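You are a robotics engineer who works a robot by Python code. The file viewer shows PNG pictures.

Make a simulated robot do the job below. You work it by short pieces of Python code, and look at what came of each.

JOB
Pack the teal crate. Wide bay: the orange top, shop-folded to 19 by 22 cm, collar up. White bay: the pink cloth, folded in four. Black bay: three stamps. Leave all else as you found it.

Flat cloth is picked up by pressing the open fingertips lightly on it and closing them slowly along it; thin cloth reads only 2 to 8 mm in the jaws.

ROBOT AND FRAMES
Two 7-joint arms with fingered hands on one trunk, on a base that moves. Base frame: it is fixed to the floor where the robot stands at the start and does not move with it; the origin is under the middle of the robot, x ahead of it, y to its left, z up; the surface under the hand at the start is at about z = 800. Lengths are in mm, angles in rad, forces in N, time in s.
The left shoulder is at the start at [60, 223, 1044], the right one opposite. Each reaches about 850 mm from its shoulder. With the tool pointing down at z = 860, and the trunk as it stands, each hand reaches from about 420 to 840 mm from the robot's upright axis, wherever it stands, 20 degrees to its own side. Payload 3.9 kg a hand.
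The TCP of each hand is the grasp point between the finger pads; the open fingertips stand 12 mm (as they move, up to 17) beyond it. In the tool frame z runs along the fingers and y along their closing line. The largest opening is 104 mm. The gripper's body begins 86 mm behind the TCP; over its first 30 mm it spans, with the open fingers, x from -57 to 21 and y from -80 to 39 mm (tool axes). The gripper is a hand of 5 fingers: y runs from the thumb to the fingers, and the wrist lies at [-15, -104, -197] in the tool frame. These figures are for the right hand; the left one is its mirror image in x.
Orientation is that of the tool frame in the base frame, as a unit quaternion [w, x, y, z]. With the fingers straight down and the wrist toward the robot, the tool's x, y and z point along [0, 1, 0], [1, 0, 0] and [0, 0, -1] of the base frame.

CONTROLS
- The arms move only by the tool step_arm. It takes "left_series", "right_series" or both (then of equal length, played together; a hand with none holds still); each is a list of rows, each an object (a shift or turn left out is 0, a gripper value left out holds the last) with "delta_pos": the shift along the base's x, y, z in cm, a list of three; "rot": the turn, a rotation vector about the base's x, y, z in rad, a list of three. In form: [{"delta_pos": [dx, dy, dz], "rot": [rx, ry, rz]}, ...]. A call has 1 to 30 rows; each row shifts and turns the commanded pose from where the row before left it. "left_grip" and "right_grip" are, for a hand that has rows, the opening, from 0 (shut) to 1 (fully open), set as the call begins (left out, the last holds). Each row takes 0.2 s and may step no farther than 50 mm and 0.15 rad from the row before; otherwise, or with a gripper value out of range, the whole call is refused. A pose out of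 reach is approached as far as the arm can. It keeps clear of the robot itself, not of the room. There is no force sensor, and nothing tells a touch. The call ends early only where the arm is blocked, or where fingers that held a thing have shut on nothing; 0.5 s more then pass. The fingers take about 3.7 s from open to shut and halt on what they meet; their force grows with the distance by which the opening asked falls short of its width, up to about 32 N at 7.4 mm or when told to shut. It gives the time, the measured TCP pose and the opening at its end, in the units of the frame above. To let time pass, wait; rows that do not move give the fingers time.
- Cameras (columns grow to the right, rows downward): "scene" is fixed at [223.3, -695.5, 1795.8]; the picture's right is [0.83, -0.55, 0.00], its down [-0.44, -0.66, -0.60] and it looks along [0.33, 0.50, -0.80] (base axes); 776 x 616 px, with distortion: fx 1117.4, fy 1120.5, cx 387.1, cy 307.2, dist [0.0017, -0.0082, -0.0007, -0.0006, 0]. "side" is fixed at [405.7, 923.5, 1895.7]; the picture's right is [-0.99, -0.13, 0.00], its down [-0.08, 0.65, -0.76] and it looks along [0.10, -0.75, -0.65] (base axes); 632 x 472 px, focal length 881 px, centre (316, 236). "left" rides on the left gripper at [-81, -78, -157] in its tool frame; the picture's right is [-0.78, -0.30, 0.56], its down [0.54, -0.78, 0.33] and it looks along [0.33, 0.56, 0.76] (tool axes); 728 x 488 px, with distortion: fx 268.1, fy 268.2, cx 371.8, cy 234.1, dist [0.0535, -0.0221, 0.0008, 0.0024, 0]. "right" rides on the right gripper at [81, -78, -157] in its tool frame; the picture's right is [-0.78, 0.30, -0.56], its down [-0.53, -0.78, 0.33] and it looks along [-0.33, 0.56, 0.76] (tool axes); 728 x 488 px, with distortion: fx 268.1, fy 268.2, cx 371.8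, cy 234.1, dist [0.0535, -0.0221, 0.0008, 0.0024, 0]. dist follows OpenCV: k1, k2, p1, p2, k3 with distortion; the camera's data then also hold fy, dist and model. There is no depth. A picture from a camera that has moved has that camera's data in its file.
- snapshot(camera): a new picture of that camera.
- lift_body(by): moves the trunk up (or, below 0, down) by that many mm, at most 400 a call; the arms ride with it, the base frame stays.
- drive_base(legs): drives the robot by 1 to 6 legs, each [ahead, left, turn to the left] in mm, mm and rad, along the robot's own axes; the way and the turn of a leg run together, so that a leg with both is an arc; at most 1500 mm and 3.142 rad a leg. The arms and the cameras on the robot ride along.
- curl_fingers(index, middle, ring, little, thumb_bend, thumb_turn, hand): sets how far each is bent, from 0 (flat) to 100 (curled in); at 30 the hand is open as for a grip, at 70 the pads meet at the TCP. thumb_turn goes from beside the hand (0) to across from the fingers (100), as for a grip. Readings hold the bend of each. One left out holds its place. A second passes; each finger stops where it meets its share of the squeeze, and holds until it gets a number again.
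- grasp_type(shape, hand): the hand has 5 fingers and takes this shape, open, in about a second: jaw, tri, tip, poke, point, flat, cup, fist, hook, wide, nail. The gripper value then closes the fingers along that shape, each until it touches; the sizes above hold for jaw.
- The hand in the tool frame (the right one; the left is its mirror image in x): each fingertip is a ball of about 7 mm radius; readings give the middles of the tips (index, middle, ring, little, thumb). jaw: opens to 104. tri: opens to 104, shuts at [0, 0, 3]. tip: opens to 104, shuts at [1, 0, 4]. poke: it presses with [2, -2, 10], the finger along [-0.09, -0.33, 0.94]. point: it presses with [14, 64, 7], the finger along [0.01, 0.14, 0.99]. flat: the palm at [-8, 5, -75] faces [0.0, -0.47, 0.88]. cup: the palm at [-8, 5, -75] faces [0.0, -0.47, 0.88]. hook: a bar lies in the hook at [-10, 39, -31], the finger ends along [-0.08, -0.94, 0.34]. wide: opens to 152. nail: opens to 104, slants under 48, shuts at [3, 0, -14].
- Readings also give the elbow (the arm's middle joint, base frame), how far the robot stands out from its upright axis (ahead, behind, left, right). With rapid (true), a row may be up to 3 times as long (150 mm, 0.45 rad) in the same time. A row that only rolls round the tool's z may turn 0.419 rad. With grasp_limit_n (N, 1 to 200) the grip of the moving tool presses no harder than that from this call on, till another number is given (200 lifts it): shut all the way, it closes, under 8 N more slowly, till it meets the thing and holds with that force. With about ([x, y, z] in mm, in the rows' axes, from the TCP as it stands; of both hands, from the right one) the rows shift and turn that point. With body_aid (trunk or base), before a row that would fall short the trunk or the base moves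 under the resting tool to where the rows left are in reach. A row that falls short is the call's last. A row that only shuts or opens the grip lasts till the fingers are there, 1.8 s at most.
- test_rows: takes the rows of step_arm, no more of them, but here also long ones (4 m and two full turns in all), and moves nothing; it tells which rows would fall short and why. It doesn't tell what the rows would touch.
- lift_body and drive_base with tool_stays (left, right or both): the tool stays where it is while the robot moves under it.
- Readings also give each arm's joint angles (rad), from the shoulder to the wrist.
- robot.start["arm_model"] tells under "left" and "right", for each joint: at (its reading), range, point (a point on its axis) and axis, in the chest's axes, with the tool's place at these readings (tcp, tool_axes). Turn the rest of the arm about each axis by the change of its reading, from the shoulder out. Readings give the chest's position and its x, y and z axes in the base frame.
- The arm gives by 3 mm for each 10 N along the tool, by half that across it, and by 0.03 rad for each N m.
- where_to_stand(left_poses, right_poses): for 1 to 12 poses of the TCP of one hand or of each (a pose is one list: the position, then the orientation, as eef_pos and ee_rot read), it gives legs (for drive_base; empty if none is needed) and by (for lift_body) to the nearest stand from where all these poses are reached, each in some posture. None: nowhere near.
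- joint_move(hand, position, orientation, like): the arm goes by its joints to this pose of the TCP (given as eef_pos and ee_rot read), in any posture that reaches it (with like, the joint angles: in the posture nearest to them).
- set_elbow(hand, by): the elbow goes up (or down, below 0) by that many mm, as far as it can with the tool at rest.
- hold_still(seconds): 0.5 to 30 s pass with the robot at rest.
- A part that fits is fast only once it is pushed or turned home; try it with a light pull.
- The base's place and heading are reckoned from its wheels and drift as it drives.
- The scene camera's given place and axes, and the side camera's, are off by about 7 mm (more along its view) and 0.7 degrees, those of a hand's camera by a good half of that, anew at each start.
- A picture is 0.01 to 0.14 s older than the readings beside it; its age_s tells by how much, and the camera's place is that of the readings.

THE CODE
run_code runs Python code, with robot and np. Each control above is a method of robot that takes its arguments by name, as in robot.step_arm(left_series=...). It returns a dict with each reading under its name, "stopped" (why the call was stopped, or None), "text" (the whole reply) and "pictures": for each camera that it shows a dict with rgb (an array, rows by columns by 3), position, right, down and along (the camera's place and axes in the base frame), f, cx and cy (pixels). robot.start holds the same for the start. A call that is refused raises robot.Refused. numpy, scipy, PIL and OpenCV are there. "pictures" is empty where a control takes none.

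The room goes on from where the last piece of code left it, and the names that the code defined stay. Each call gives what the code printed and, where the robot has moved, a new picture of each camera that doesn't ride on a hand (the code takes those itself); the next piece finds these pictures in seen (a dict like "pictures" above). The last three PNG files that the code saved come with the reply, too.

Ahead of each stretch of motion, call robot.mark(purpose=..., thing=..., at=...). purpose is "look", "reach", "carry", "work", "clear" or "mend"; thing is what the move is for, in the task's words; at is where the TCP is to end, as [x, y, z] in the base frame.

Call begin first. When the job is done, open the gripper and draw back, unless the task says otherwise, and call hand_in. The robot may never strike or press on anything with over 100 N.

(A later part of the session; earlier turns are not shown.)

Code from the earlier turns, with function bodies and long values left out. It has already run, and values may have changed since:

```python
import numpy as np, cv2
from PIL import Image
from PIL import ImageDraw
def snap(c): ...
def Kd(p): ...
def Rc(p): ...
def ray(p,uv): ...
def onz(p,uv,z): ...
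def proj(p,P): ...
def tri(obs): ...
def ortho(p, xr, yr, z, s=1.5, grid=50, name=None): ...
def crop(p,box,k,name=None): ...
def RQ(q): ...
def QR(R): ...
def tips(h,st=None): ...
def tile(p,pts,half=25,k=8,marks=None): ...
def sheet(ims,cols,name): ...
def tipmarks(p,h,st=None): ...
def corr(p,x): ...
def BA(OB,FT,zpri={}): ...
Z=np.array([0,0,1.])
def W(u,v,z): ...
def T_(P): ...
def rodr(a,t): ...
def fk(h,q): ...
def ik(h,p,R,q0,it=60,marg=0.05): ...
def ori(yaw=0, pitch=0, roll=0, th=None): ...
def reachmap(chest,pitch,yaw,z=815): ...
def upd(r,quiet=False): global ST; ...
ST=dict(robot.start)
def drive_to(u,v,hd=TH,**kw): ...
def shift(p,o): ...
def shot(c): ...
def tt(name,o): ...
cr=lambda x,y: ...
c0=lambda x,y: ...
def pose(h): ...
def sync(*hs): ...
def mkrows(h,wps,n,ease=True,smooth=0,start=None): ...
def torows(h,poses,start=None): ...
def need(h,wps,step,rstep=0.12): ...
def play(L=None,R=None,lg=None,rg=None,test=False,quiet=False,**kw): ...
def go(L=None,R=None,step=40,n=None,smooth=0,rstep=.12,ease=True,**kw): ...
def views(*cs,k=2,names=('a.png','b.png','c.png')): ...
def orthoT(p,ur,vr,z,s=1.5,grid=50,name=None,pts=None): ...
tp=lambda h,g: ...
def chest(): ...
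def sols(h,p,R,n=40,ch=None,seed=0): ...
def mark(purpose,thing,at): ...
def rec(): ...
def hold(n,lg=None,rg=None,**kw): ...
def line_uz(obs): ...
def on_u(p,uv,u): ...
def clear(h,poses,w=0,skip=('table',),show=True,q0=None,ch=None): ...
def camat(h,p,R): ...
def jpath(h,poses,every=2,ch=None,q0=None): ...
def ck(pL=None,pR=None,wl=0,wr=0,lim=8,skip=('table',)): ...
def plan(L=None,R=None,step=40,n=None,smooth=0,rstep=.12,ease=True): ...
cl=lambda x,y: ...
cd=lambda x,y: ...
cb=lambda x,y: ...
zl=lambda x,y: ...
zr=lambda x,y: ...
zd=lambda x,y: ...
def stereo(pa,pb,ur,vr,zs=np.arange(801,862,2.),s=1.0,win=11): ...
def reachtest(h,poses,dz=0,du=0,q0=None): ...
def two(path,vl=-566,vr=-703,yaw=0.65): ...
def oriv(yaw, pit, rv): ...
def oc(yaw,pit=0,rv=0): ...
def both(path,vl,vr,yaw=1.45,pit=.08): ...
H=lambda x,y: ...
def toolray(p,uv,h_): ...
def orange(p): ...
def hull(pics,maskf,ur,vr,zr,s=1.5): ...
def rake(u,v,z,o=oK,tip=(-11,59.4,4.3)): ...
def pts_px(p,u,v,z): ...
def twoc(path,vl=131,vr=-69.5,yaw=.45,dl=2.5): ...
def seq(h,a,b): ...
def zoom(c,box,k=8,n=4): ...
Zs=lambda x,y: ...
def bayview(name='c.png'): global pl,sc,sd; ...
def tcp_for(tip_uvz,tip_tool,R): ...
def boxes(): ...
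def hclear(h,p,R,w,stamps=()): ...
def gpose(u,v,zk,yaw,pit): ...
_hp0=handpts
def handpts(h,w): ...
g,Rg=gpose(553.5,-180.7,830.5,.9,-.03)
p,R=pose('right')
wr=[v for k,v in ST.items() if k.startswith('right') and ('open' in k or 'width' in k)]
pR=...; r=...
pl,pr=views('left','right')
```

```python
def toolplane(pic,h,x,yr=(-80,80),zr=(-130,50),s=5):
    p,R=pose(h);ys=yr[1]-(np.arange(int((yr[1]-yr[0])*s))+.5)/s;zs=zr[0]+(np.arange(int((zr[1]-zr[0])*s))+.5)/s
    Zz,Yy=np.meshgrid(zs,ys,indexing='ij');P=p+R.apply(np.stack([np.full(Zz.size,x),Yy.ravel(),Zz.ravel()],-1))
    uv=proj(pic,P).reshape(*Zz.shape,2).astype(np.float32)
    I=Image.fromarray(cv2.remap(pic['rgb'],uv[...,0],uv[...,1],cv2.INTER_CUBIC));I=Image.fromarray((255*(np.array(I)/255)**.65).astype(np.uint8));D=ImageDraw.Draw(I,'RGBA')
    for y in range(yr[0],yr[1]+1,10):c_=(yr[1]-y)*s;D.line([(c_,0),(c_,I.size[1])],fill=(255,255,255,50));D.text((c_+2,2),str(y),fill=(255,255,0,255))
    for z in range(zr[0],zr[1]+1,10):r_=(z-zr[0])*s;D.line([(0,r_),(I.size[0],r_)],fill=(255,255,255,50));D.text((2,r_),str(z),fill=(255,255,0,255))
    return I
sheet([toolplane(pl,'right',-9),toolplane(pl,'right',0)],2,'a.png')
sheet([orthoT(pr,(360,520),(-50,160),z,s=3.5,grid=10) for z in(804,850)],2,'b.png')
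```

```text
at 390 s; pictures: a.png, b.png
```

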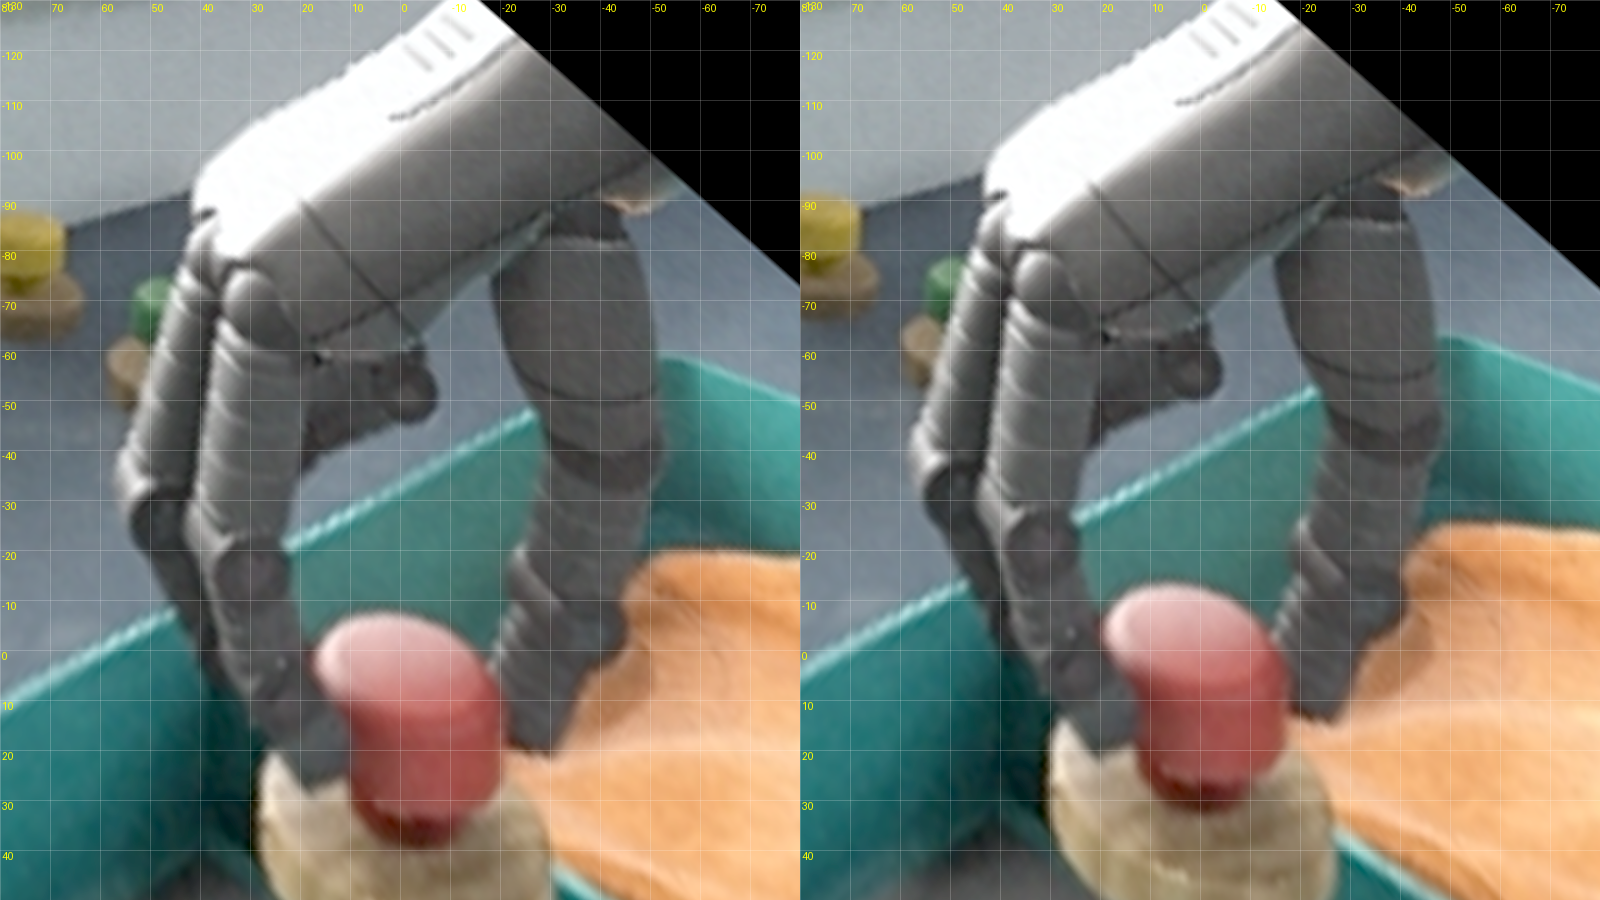

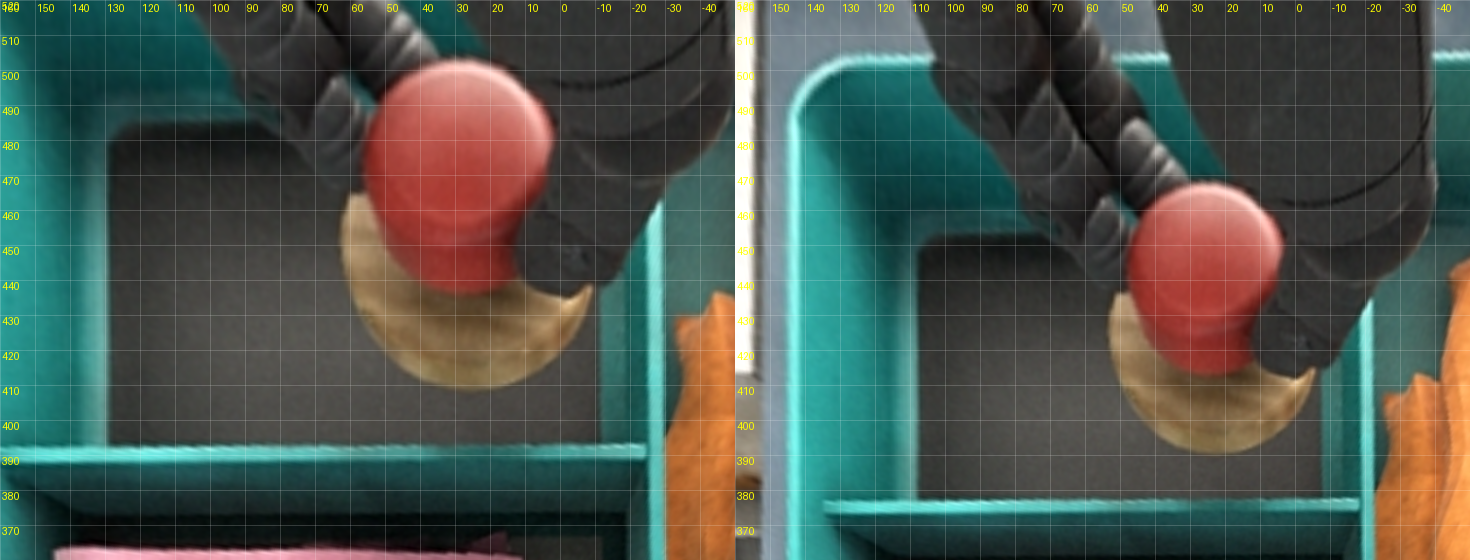

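```python
def handpts(h,w):
    if h=='left':return _hp0(h,w)
    d=(w-26)/2;P=[(8,20+d,3.8,7),(-9,20+d,3.8,7),(9,26+d*.9,-8,8),(11,35+d*.7,-28,9),(-9,31+d*.85,0,7),(-9,37+d*.75,-10,8),(-9,44+d*.6,-22,8.5),(-9,48+d*.5,-35,9),(-9,40+d*.3,-60,9)]
    for x in(-50,-17,16):P+=[(x,32 if x==-17 else 28,-90,10),(x,10,-103,11),(x,-16,-118,13)]
    for x in(-28,-45):P+=[(x,28,-45,9),(x,3,-52,8)]
    P+=[(0,-22-d,2.5,7),(0,-31-d*.9,-10,9),(0,-35-d*.7,-28,10),(0,-36-d*.5,-45,13),(0,-33,-70,16),(-15,-60,-130,32),(-15,-104,-197,58),(81,-78,-157,30)]
    return np.array(P,float)
def setdown(name,gp,Rp,shift=3,rg=.40,n=5):
    mark('carry',name,gp)
    _,pR=plan(None,[(gp+14*Z,Rp),(gp,Rp)],n=n)
    if not ck(None,pR,0,26,lim=2):return False
    r=play(None,pR)
    if r['stopped']:return False
    s=Rp.apply([0,shift,0]);s[2]=0
    mark('clear',name,gp+s+50*Z)
    pR=[(gp+s*.5,Rp),(gp+s,Rp),(gp+s,Rp),(gp+s,Rp)]+mkrows('right',[(gp+s+50*Z,Rp)],4,start=(gp+s,Rp))
    ck(None,pR,0,42,lim=0)
    r=play(None,pR,rg=rg)
    return not r['stopped']
gp,Rp=gpose(413,23,834.6,.87,-.03);print(T_(gp),hclear('right',gp+Rp.apply([0,3,0]),Rp,42))
ok=setdown('red stamp',gp,Rp)
if ok:
    g,Rg=gpose(653,-183,830.5,.7,.08)
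    mark('reach','green stamp',g)
    _,pR=plan(None,[(W(450,-10,900),Rp),(W(620,-160,895),Rg),(g+32*Z,Rg)],step=38,smooth=1)
    if ck(None,pR,0,54): r=play(None,pR,rg=.52)
pr,=views('right')
I=orthoT(pr,(600,790),(-240,-125),838,s=5,grid=10,pts=[(653,-183),(737,-179)],name='b.png')
```

```text
[413.1  23.1 837.8] (1.6, 'dv223')
right clear {'cF': (30, 4, 20), 'cR': (111, 4, 32), 'cL': (70, 4, 3), 'dv': (9, 4, 23), 'dv2': (4, 4, 23)} ikerr 0.4 jmarg 0.67
t 391.3 stopped None
  left uvz [350.5 260.7 959.1] w 77.7 q [ 1.    1.56 -0.86  2.01  2.02 -1.01 -0.66] elb [  14.8  483.8 1130. ]
  right uvz [413.1  22.9 838.4] w 25.9 q [ 1.26  0.26 -1.4   1.72  0.88 -1.16  0.58] elb [ 291.6 -356.9 1013. ]
right clear {'cF': (28, 1, 20), 'cR': (112, 0, 32), 'cL': (63, 1, 3), 'dv': (4, 0, 23), 'dv2': (1, 0, 23)} ikerr 0.4 jmarg 0.66
t 393.2 stopped None
  left uvz [350.5 260.7 958.9] w 77.7 q [ 1.    1.56 -0.86  2.01  2.02 -1.01 -0.66] elb [  15.8  483.9 1130. ]
  right uvz [415.   24.9 888. ] w 40.9 q [ 1.34  0.25 -1.34  1.74  0.97 -1.24  0.57] elb [ 300.1 -352.8 1037. ]
right clear {'sill': (30, 9, 9), 'wall': (78, 9, 9), 'cF': (32, 4, 22), 'cR': (103, 7, 23), 'cL': (93, 0, 2), 'dv': (35, 0, 22), 'dv2': (43, 0, 22)} ikerr 0.0 jmarg 0.69
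t 395.7 stopped None
  left uvz [350.8 260.7 959. ] w 77.7 q [ 0.99  1.57 -0.87  2.01  2.02 -1.   -0.67] elb [  14.8  483.8 1132. ]
  right uvz [ 652.5 -183.1  865.3] w 51.8 q [ 1.34  0.38 -1.15  0.92  1.35 -0.92 -0.29] elb [ 291.3 -394.3 1045. ]
at 396 s; pictures: scene, side, a.png, b.png
```

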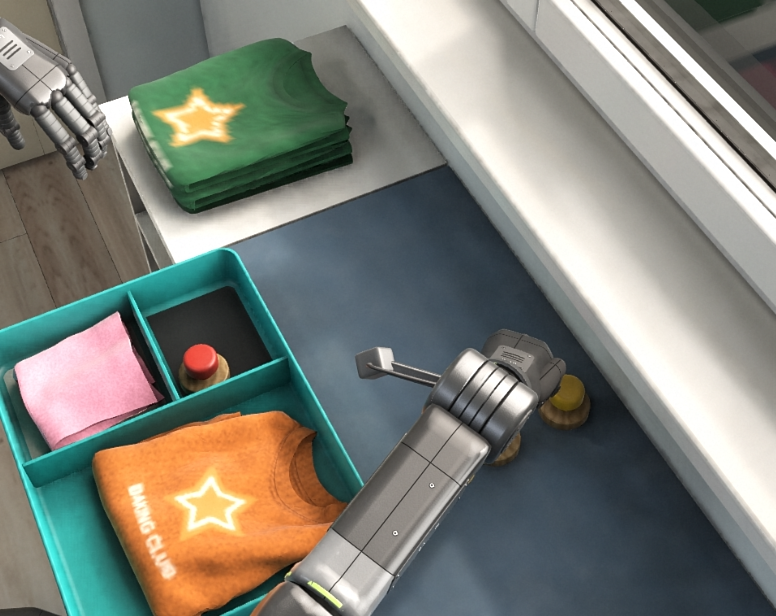

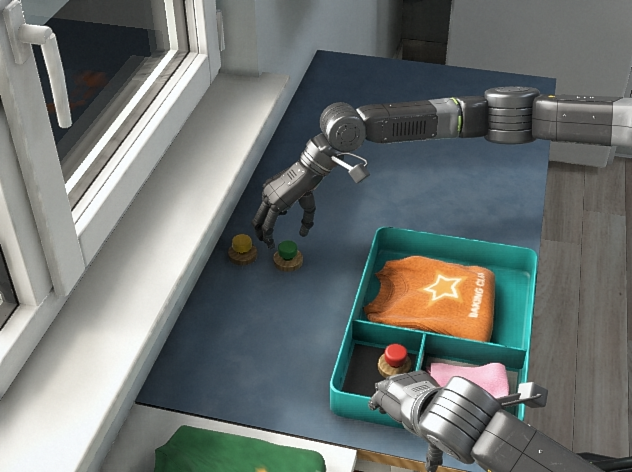

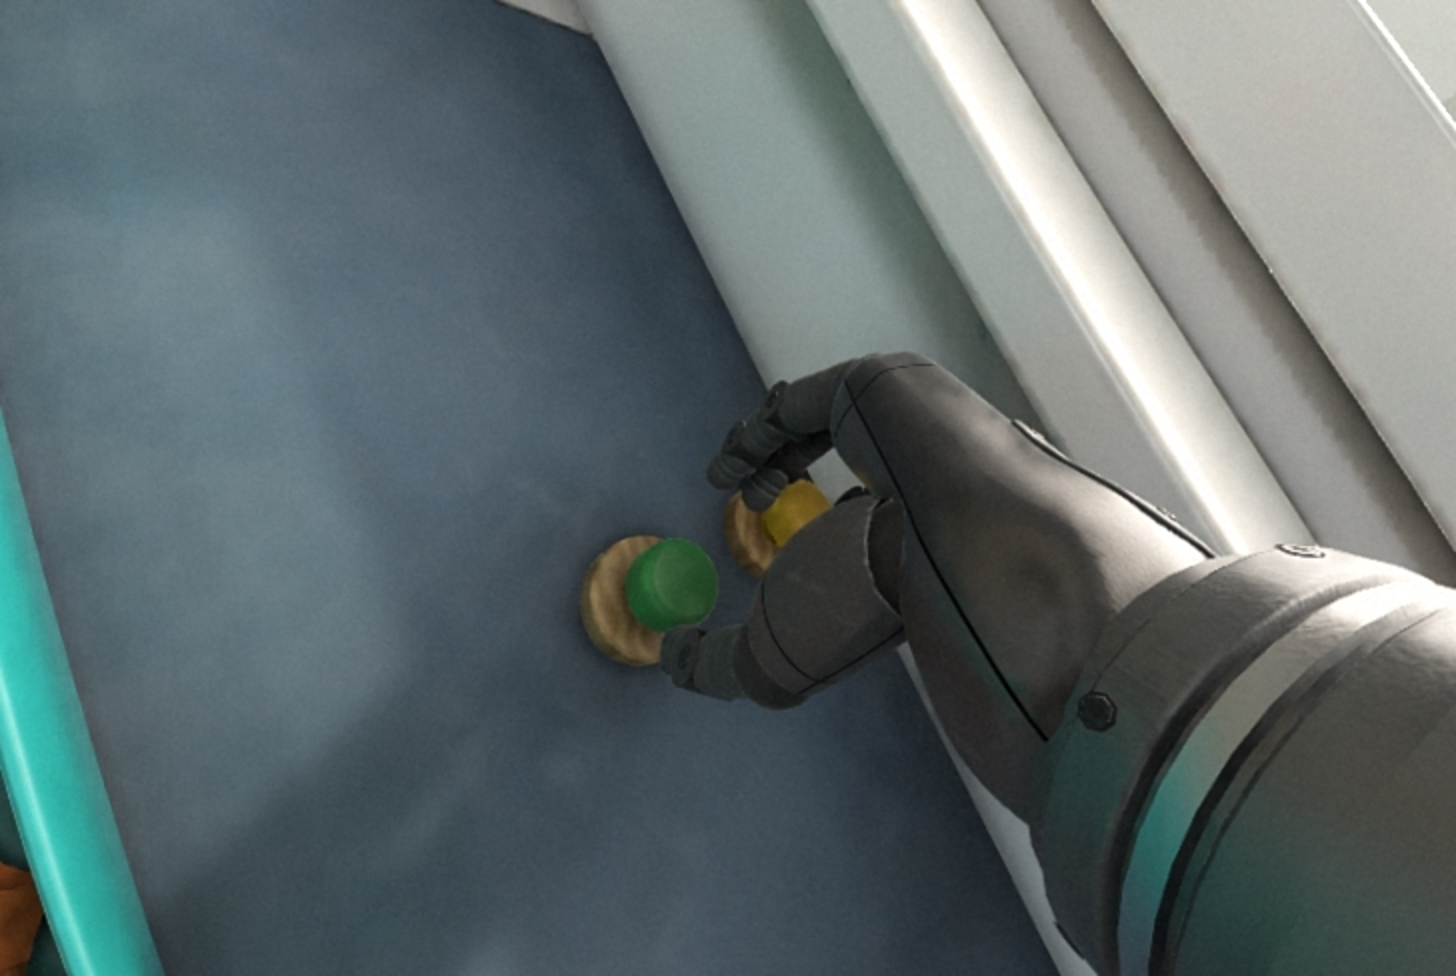

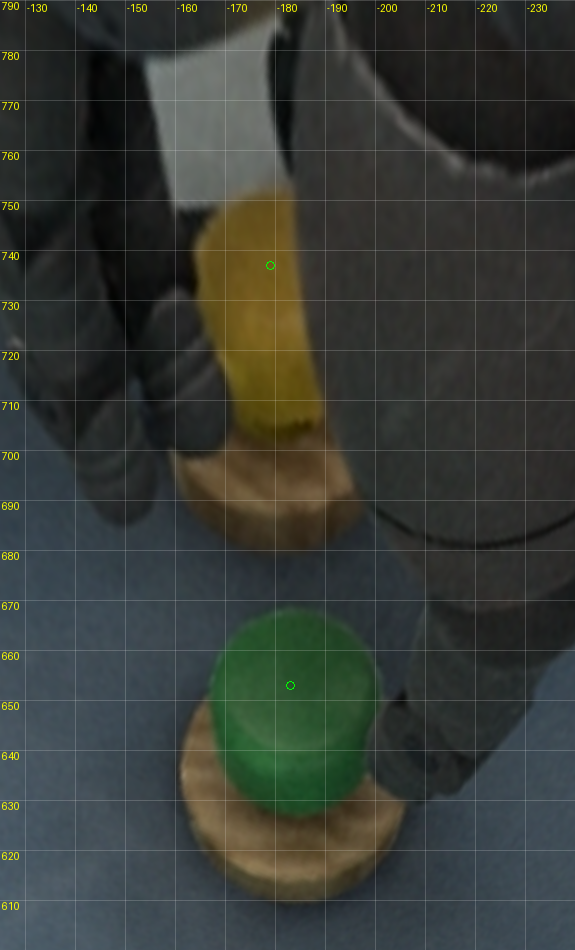

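```python
sc=shot('scene');sd=shot('side')
def knob(pic,col,near,z=842):
    im=pic['rgb'].astype(int);R_,G_,B_=im[...,0],im[...,1],im[...,2]
    return None
RED=(413.5,23,842)
for y in(1.2,1.35,1.5,1.65):print(y,hclear('right',*gpose(460,58,834.6,y,.08),42,[RED]))
c,Rch=chest();print(reachtest('right',[gpose(460,58,900,1.45,.08),gpose(460,58,834.6,1.45,.08)]))
g,Rg=gpose(652.3,-183.8,830.5,.7,.08)
mark('reach','green stamp',g)
_,pR=plan(None,[(g,Rg)],n=4)
r=play(None,pR)
if not r['stopped']:
    r=hold(1,rg=0,grasp_limit_n=10);w=ST['right_gripper_width'] if 'right_gripper_width' in ST else [v for k,v in ST.items() if k.startswith('right') and ('open' in k or 'width' in k)][0]
    print(w,ST['right_fingertips'])
    if not r['stopped'] and 22<w<40:
        gp,Rp=gpose(460,58,834.6,1.45,.08)
        mark('carry','green stamp',gp)
        _,pR=plan(None,[(g+40*Z+W(-8,5,0),Rg),(W(590,-110,922),ori(.95,.08)),(W(475,45,922),Rp),(gp+58*Z,Rp)],step=34,smooth=1)
        if ck(None,pR,0,30): r=play(None,pR)
pl,pr=views('left','right')
sc=shot('scene')
sheet([orthoT(p,(360,520),(-50,160),z,s=3.5,grid=10) for p in(pr,sc) for z in(815,842)],2,'c.png')
```

```text
1.2 (3.5, 'cF5')
1.35 (9.1, 'cF5')
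1.5 (15.1, 'cF5')
1.65 (19.9, 'cF20')
[(0, 0.55, 2), (0, 0.54, 2)]
t 396.7 stopped None
  left uvz [350.8 260.6 958.9] w 77.7 q [ 0.99  1.57 -0.87  2.01  2.02 -1.   -0.67] elb [  14.8  483.8 1131. ]
  right uvz [ 652.3 -183.7  833.9] w 51.8 q [ 1.29  0.36 -1.15  0.88  1.34 -0.87 -0.33] elb [ 288.5 -388.6 1030. ]
t 398.4 stopped None
  left uvz [350.8 260.6 958.9] w 77.7 q [ 0.99  1.57 -0.87  2.01  2.02 -1.   -0.67] elb [  14.8  483.8 1131. ]
  right uvz [ 652.2 -183.9  834. ] w 26.9 q [ 1.29  0.36 -1.15  0.88  1.34 -0.87 -0.33] elb [ 288.5 -388.6 1030. ]
26.9 [[8.4, 18.9, 4.1], [-8.2, 20.4, 2.8], [-25.2, -6.9, -59.7], [-36.1, -8.9, -65.9], [-0.2, -22.2, 2.8]]
right clear {'sill': (36, 0, 9), 'wall': (84, 0, 9), 'cF': (37, 11, 1), 'cR': (116, 0, 25), 'cL': (56, 11, 4), 'dv': (59, 11, 23), 'dv2': (80, 11, 0)} ikerr 0.5 jmarg 0.55
t 402.1 stopped None
  left uvz [350.7 260.7 958.9] w 77.7 q [ 0.99  1.56 -0.87  2.01  2.02 -1.   -0.67] elb [  14.8  483.8 1131. ]
  right uvz [459.8  57.  895.2] w 26.6 q [ 1.32  0.15 -1.22  1.33  1.45 -1.09 -0.41] elb [ 303.  -320.2 1033. ]
at 402 s; pictures: scene, side, a.png, b.png, c.png
```

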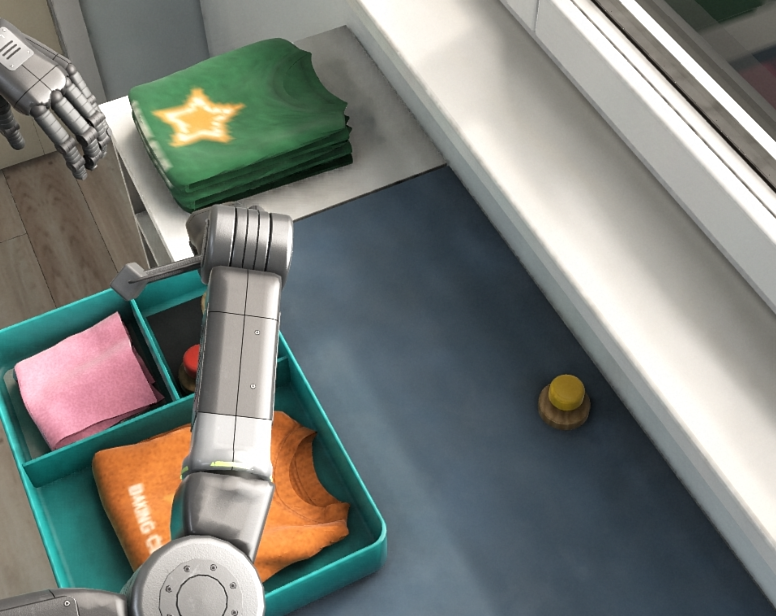

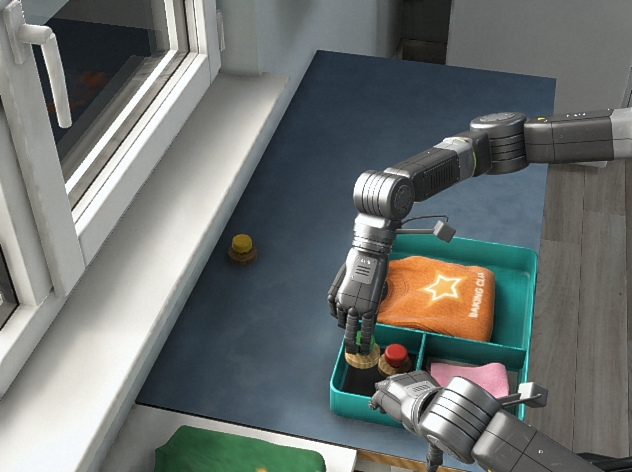

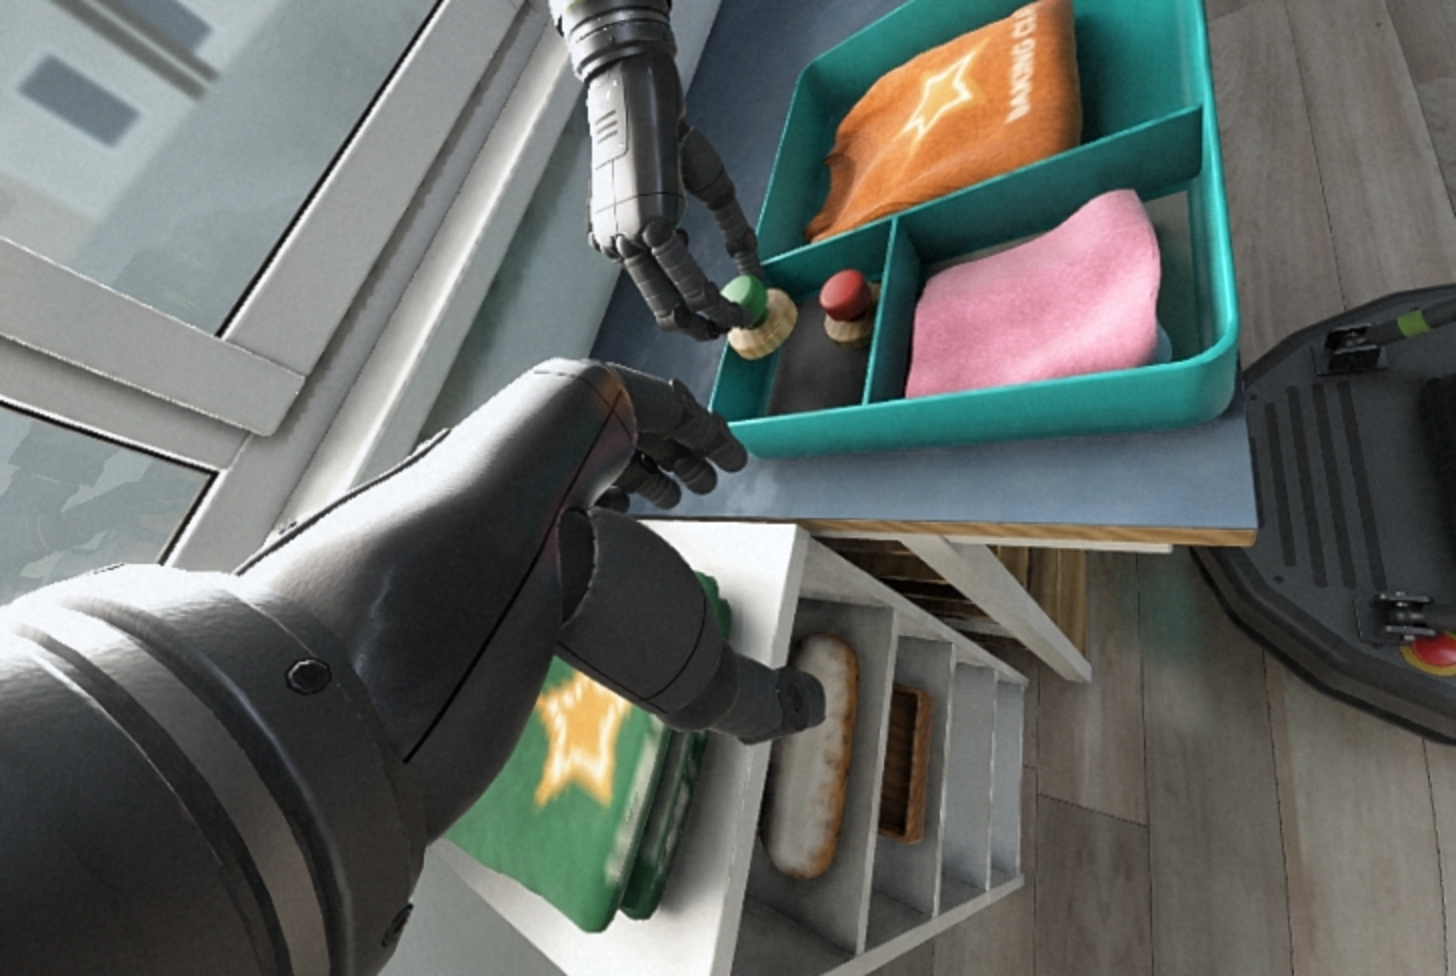

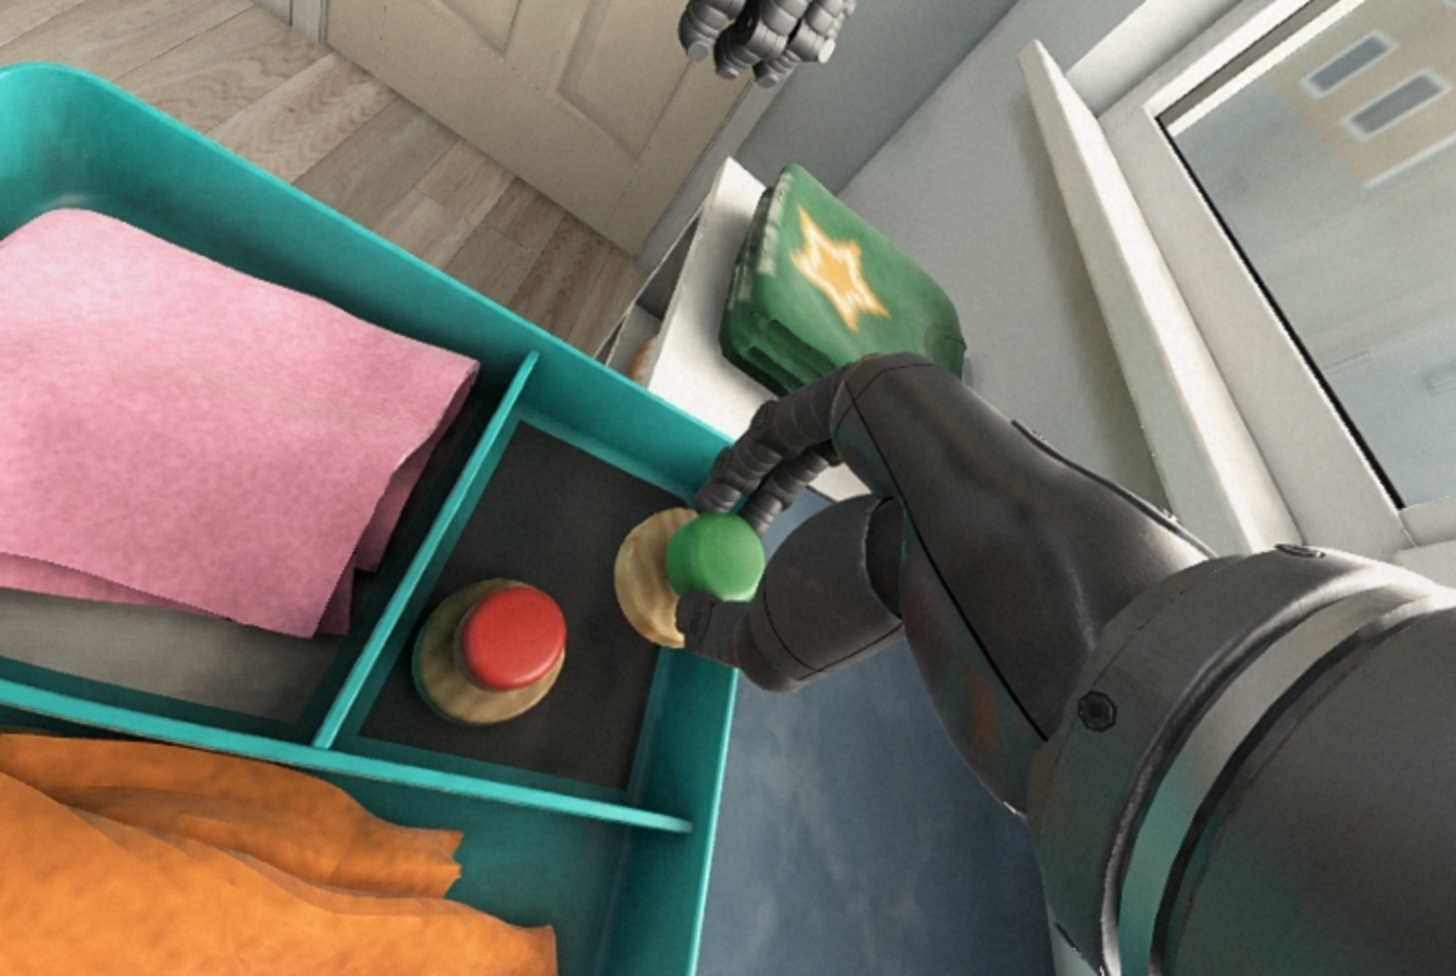

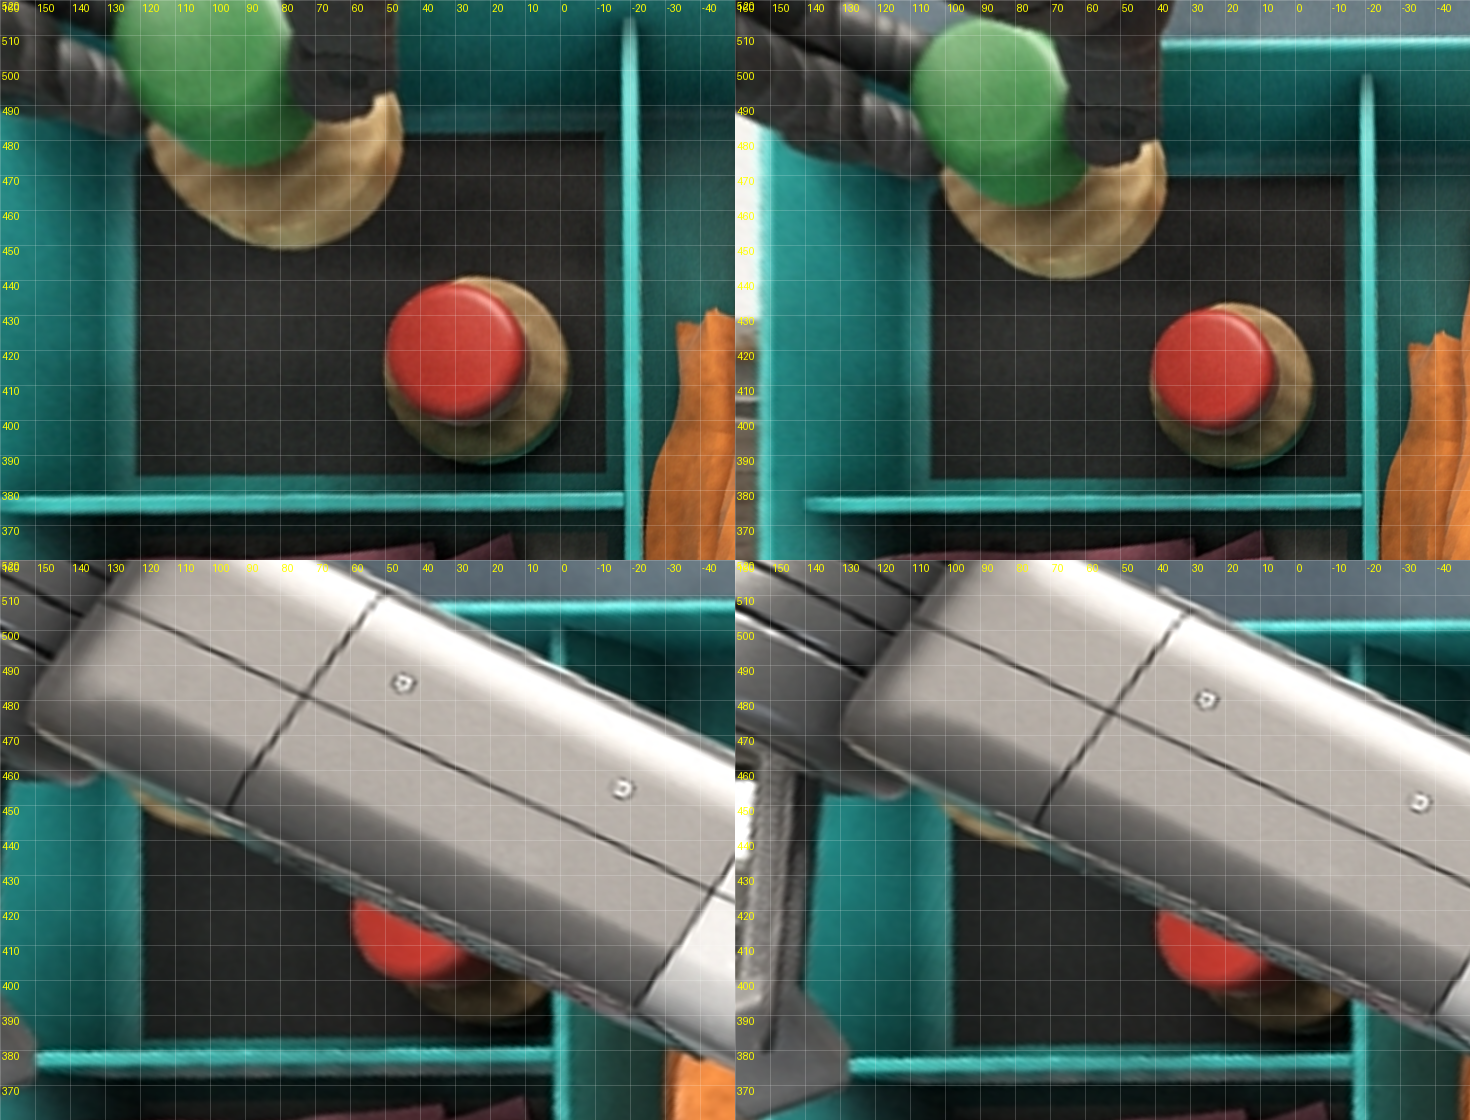

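```python
gp,Rp=gpose(461,58.7,834.7,1.47,.08)
ok=setdown('green stamp',gp,Rp,shift=0)
c,Rch=chest()
for y in(-.3,-.15,0):
    for pt in(.3,.35,.4):
        q=gpose(735,-179.5,829.5,y,pt);b,_=clear('right',[q],50,show=False,q0=[1.34,.38,-1.15,.92,1.35,-.92,.3])
        print(y,pt,b['sill'][0],b['wall'][0],reachtest('right',[q],q0=[1.34,.38,-1.15,.92,1.0,-.92,.5]))
for y in(1.4,1.57,1.75):
    for pt in(.3,.35,.4):
        q=gpose(412,94,833.5,y,pt);print(y,pt,hclear('right',*q,42,[(414.5,24.5,842),(461,58.7,842)]),hclear('right',*q,27),reachtest('right',[q]))
```

```text
right clear {'cN': (110, 4, 33), 'cF': (13, 4, 5), 'cR': (92, 4, 33), 'cL': (29, 4, 6), 'dv': (32, 4, 24), 'dv2': (67, 4, 2), 'green': (119, 4, 7)} ikerr 0.2 jmarg 0.54
t 403.5 stopped None
  left uvz [350.3 260.8 959. ] w 77.7 q [ 0.99  1.56 -0.87  2.01  2.02 -1.   -0.67] elb [  14.8  483.8 1131. ]
  right uvz [461.3  58.4 839.7] w 26.9 q [ 1.24  0.14 -1.27  1.27  1.44 -1.   -0.51] elb [ 295.5 -317.1 1009. ]
right clear {'cN': (113, 3, 33), 'cF': (13, 3, 5), 'cR': (95, 3, 33), 'cL': (24, 0, 6), 'dv': (26, 0, 24), 'dv2': (67, 0, 2), 'green': (115, 3, 7)} ikerr 0.3 jmarg 0.54
t 407.1 stopped None
  left uvz [350.7 260.7 958.9] w 77.7 q [ 0.99  1.56 -0.86  2.01  2.02 -1.   -0.67] elb [  14.8  483.8 1131. ]
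  right uvz [461.2  58.8 887.9] w 40.6 q [ 1.31  0.14 -1.23  1.31  1.46 -1.08 -0.45] elb [ 302.7 -318.2 1031. ]
-0.3 0.3 8 9 [(0, 0.41, 2)]
-0.3 0.35 10 10 [(0, 0.44, 2)]
-0.3 0.4 12 12 [(0, 0.46, 2)]
-0.15 0.3 8 6 [(0, 0.5, 2)]
-0.15 0.35 10 8 [(0, 0.52, 2)]
-0.15 0.4 13 10 [(0, 0.54, 2)]
0 0.3 7 4 [(0, 0.56, 2)]
0 0.35 9 6 [(0, 0.58, 2)]
0 0.4 11 8 [(0, 0.6, 2)]
1.4 0.3 (-0.6, 'cL5') (4.2, 'cL5') [(0, 0.62, 2)]
1.4 0.35 (-0.9, 'st24') (5.7, 'cL5') [(0, 0.63, 2)]
1.4 0.4 (-3.0, 'st24') (7.3, 'cL5') [(0, 0.65, 2)]
1.57 0.3 (-2.4, 'cL5') (2.3, 'cL5') [(0, 0.57, 2)]
1.57 0.35 (-2.6, 'st24') (3.7, 'cL5') [(0, 0.59, 2)]
1.57 0.4 (-5.1, 'st24') (5.4, 'cL5') [(0, 0.6, 2)]
1.75 0.3 (-3.3, 'cL5') (1.2, 'cL5') [(0, 0.51, 2)]
1.75 0.35 (-1.9, 'st24') (2.7, 'cL5') [(0, 0.52, 2)]
1.75 0.4 (-4.2, 'st24') (4.3, 'cL5') [(0, 0.53, 2)]
at 407 s; pictures: scene, side
```

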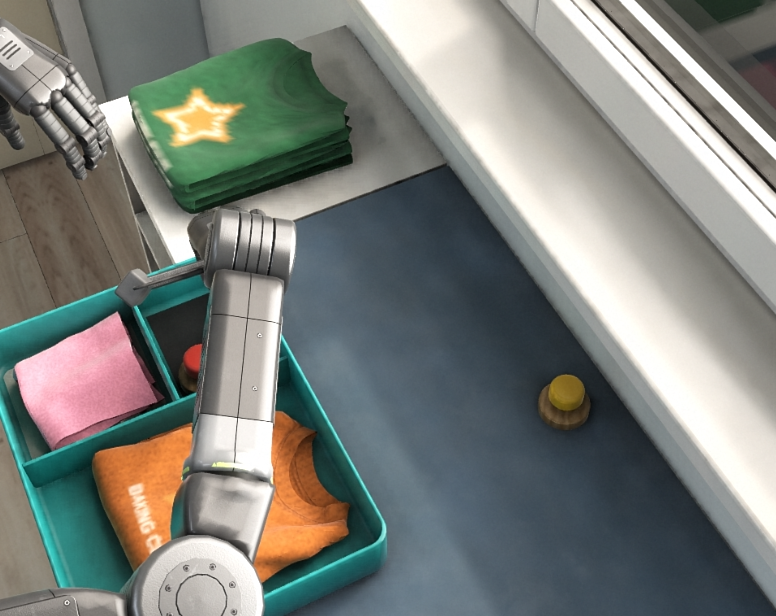

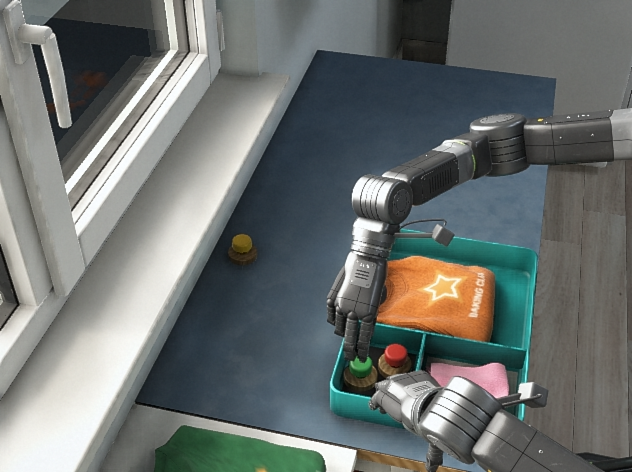

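```python
pr=shot('right')
sheet([orthoT(pr,(360,520),(-50,160),z,s=3.5,grid=10) for z in(815,842,855)],2,'c.png')
oth=[(414.5,24.5,842),(461,58.7,842)]
for pt in(.25,.3,.35):
    res=[]
    for u in range(409,462,2):
        for v in range(84,105,2):
            if min(np.hypot(u-a,v-b) for a,b,_ in oth)<57:continue
            for y in np.arange(-.6,2.4,.1):
                q=gpose(u,v,833.5,y,pt)
                a=hclear('right',*q,40,oth)
                res.append((a[0],a[1],u,v,round(float(y),1)))
    res.sort(reverse=True);print(pt,res[:6])
```

```text
0.25 [(5.8, 'st23', 413, 90, 1.2), (4.7, 'dv224', 411, 90, 1.2), (4.7, 'dv224', 411, 88, 1.2), (4.5, 'dv224', 415, 94, 1.1), (4.2, 'cL5', 413, 92, 1.2), (4.2, 'cL5', 411, 92, 1.2)]
0.3 [(5.2, 'st24', 413, 92, 1.2), (4.1, 'st24', 413, 90, 1.2), (3.9, 'dv224', 411, 92, 1.2), (3.9, 'dv224', 411, 90, 1.2), (3.9, 'dv224', 411, 88, 1.2), (3.6, 'dv224', 415, 94, 1.1)]
0.35 [(4.9, 'st24', 413, 94, 1.2), (4.3, 'cL2', 417, 96, 1.1), (3.8, 'st24', 415, 94, 1.2), (3.5, 'st24', 413, 92, 1.2), (3.5, 'dv224', 411, 94, 1.2), (3.5, 'dv224', 411, 92, 1.2)]
at 407 s; pictures: c.png
```

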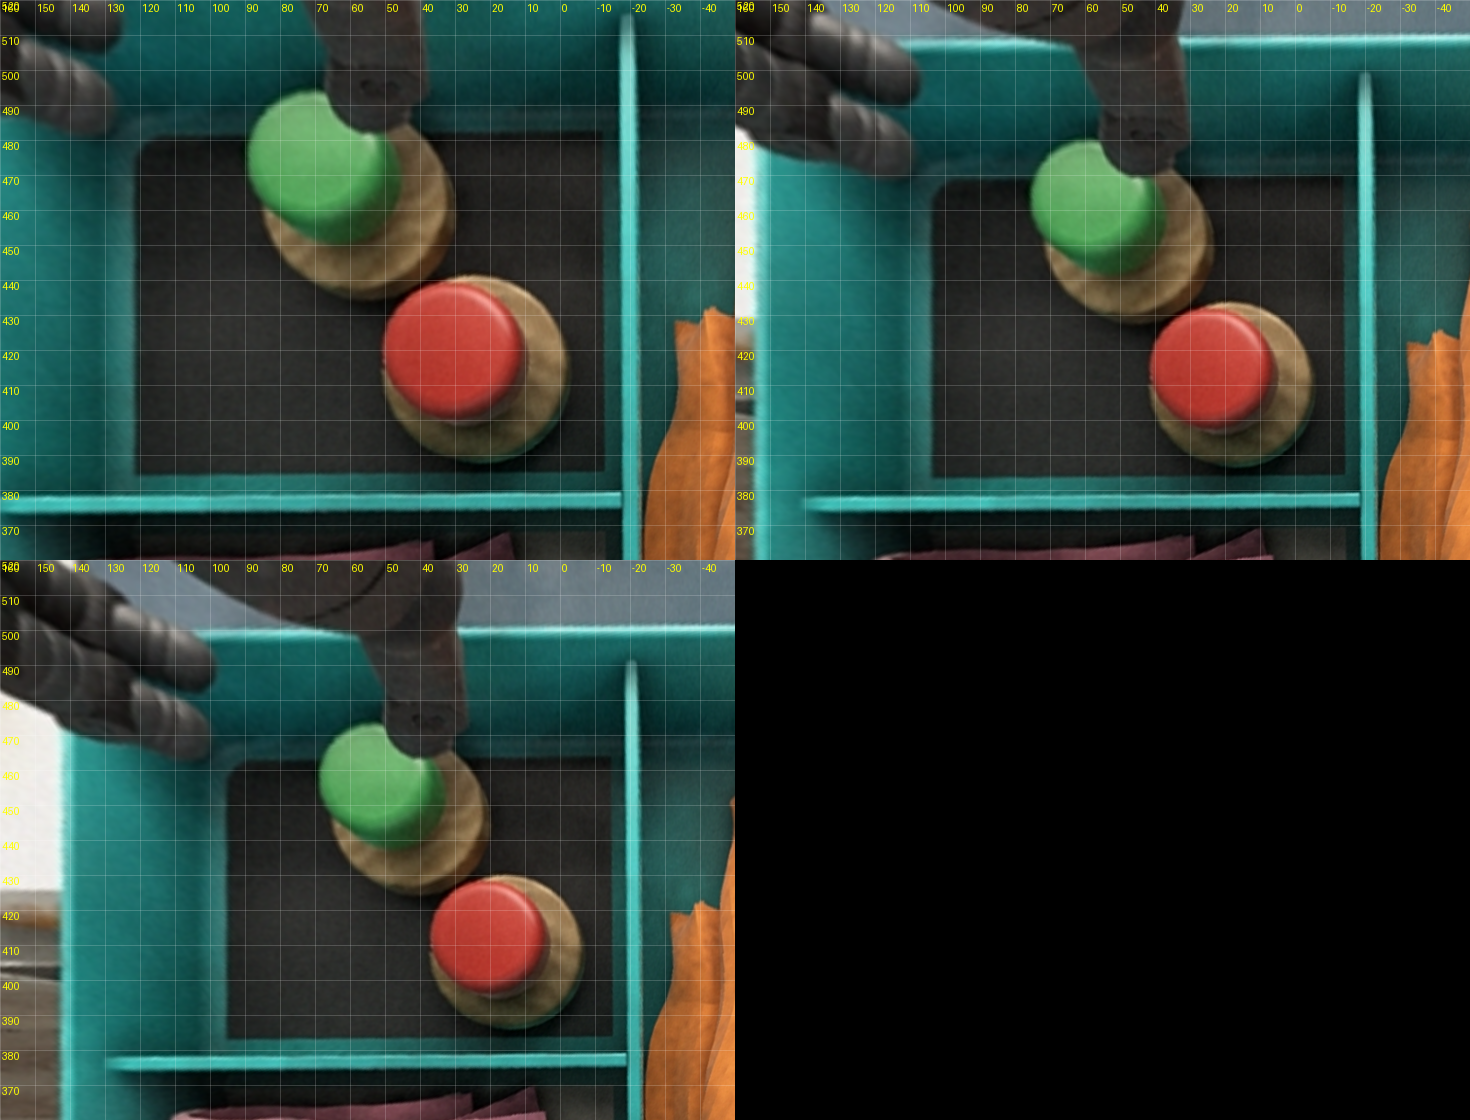

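```python
gy,Ry=gpose(735.5,-179.5,829,-.2,.3)
mark('reach','yellow stamp',gy)
_,pR=plan(None,[(W(500,20,898),ori(1.2,.12)),(W(620,-150,878),ori(.2,.4)),(W(685,-172,846),ori(-.2,.48))],step=36,smooth=1)
print(len(pR))
if ck(None,pR,0,50): r=play(None,pR,rg=.48)
pr,=views('right')
sc=shot('scene');sd=shot('side')
sheet([orthoT(pr,(680,810),(-240,-120),z,s=5,grid=10,pts=[(737,-179)]) for z in(838,811,800)],3,'b.png')
p,R=pose('right');print([T_(p+R.apply(t)) for t in ST['right_fingertips']])
```

```text
16
right clear {'sill': (42, 15, 7), 'wall': (62, 15, 5), 'cN': (80, 15, 33), 'cF': (23, 4, 22), 'cR': (65, 15, 31), 'cL': (55, 0, 4), 'dv': (31, 3, 22), 'dv2': (86, 0, 22)} ikerr 0.2 jmarg 0.57
t 411.0 stopped None
  left uvz [350.6 260.6 959. ] w 77.7 q [ 1.    1.57 -0.86  2.01  2.02 -1.   -0.67] elb [  14.8  483.8 1131. ]
  right uvz [ 684.3 -171.8  846. ] w 47.9 q [ 1.07  0.22 -1.04  1.15 -0.1  -1.06  1.19] elb [ 268.8 -344.7  963. ]
[array([ 715.4, -169.9,  856.9]), array([ 712.4, -185.5,  857.4]), array([ 648.4, -189.6,  892.9]), array([ 641.9, -200.4,  897. ]), array([ 657.4, -166.6,  828.7])]
at 411 s; pictures: scene, side, a.png, b.png
```

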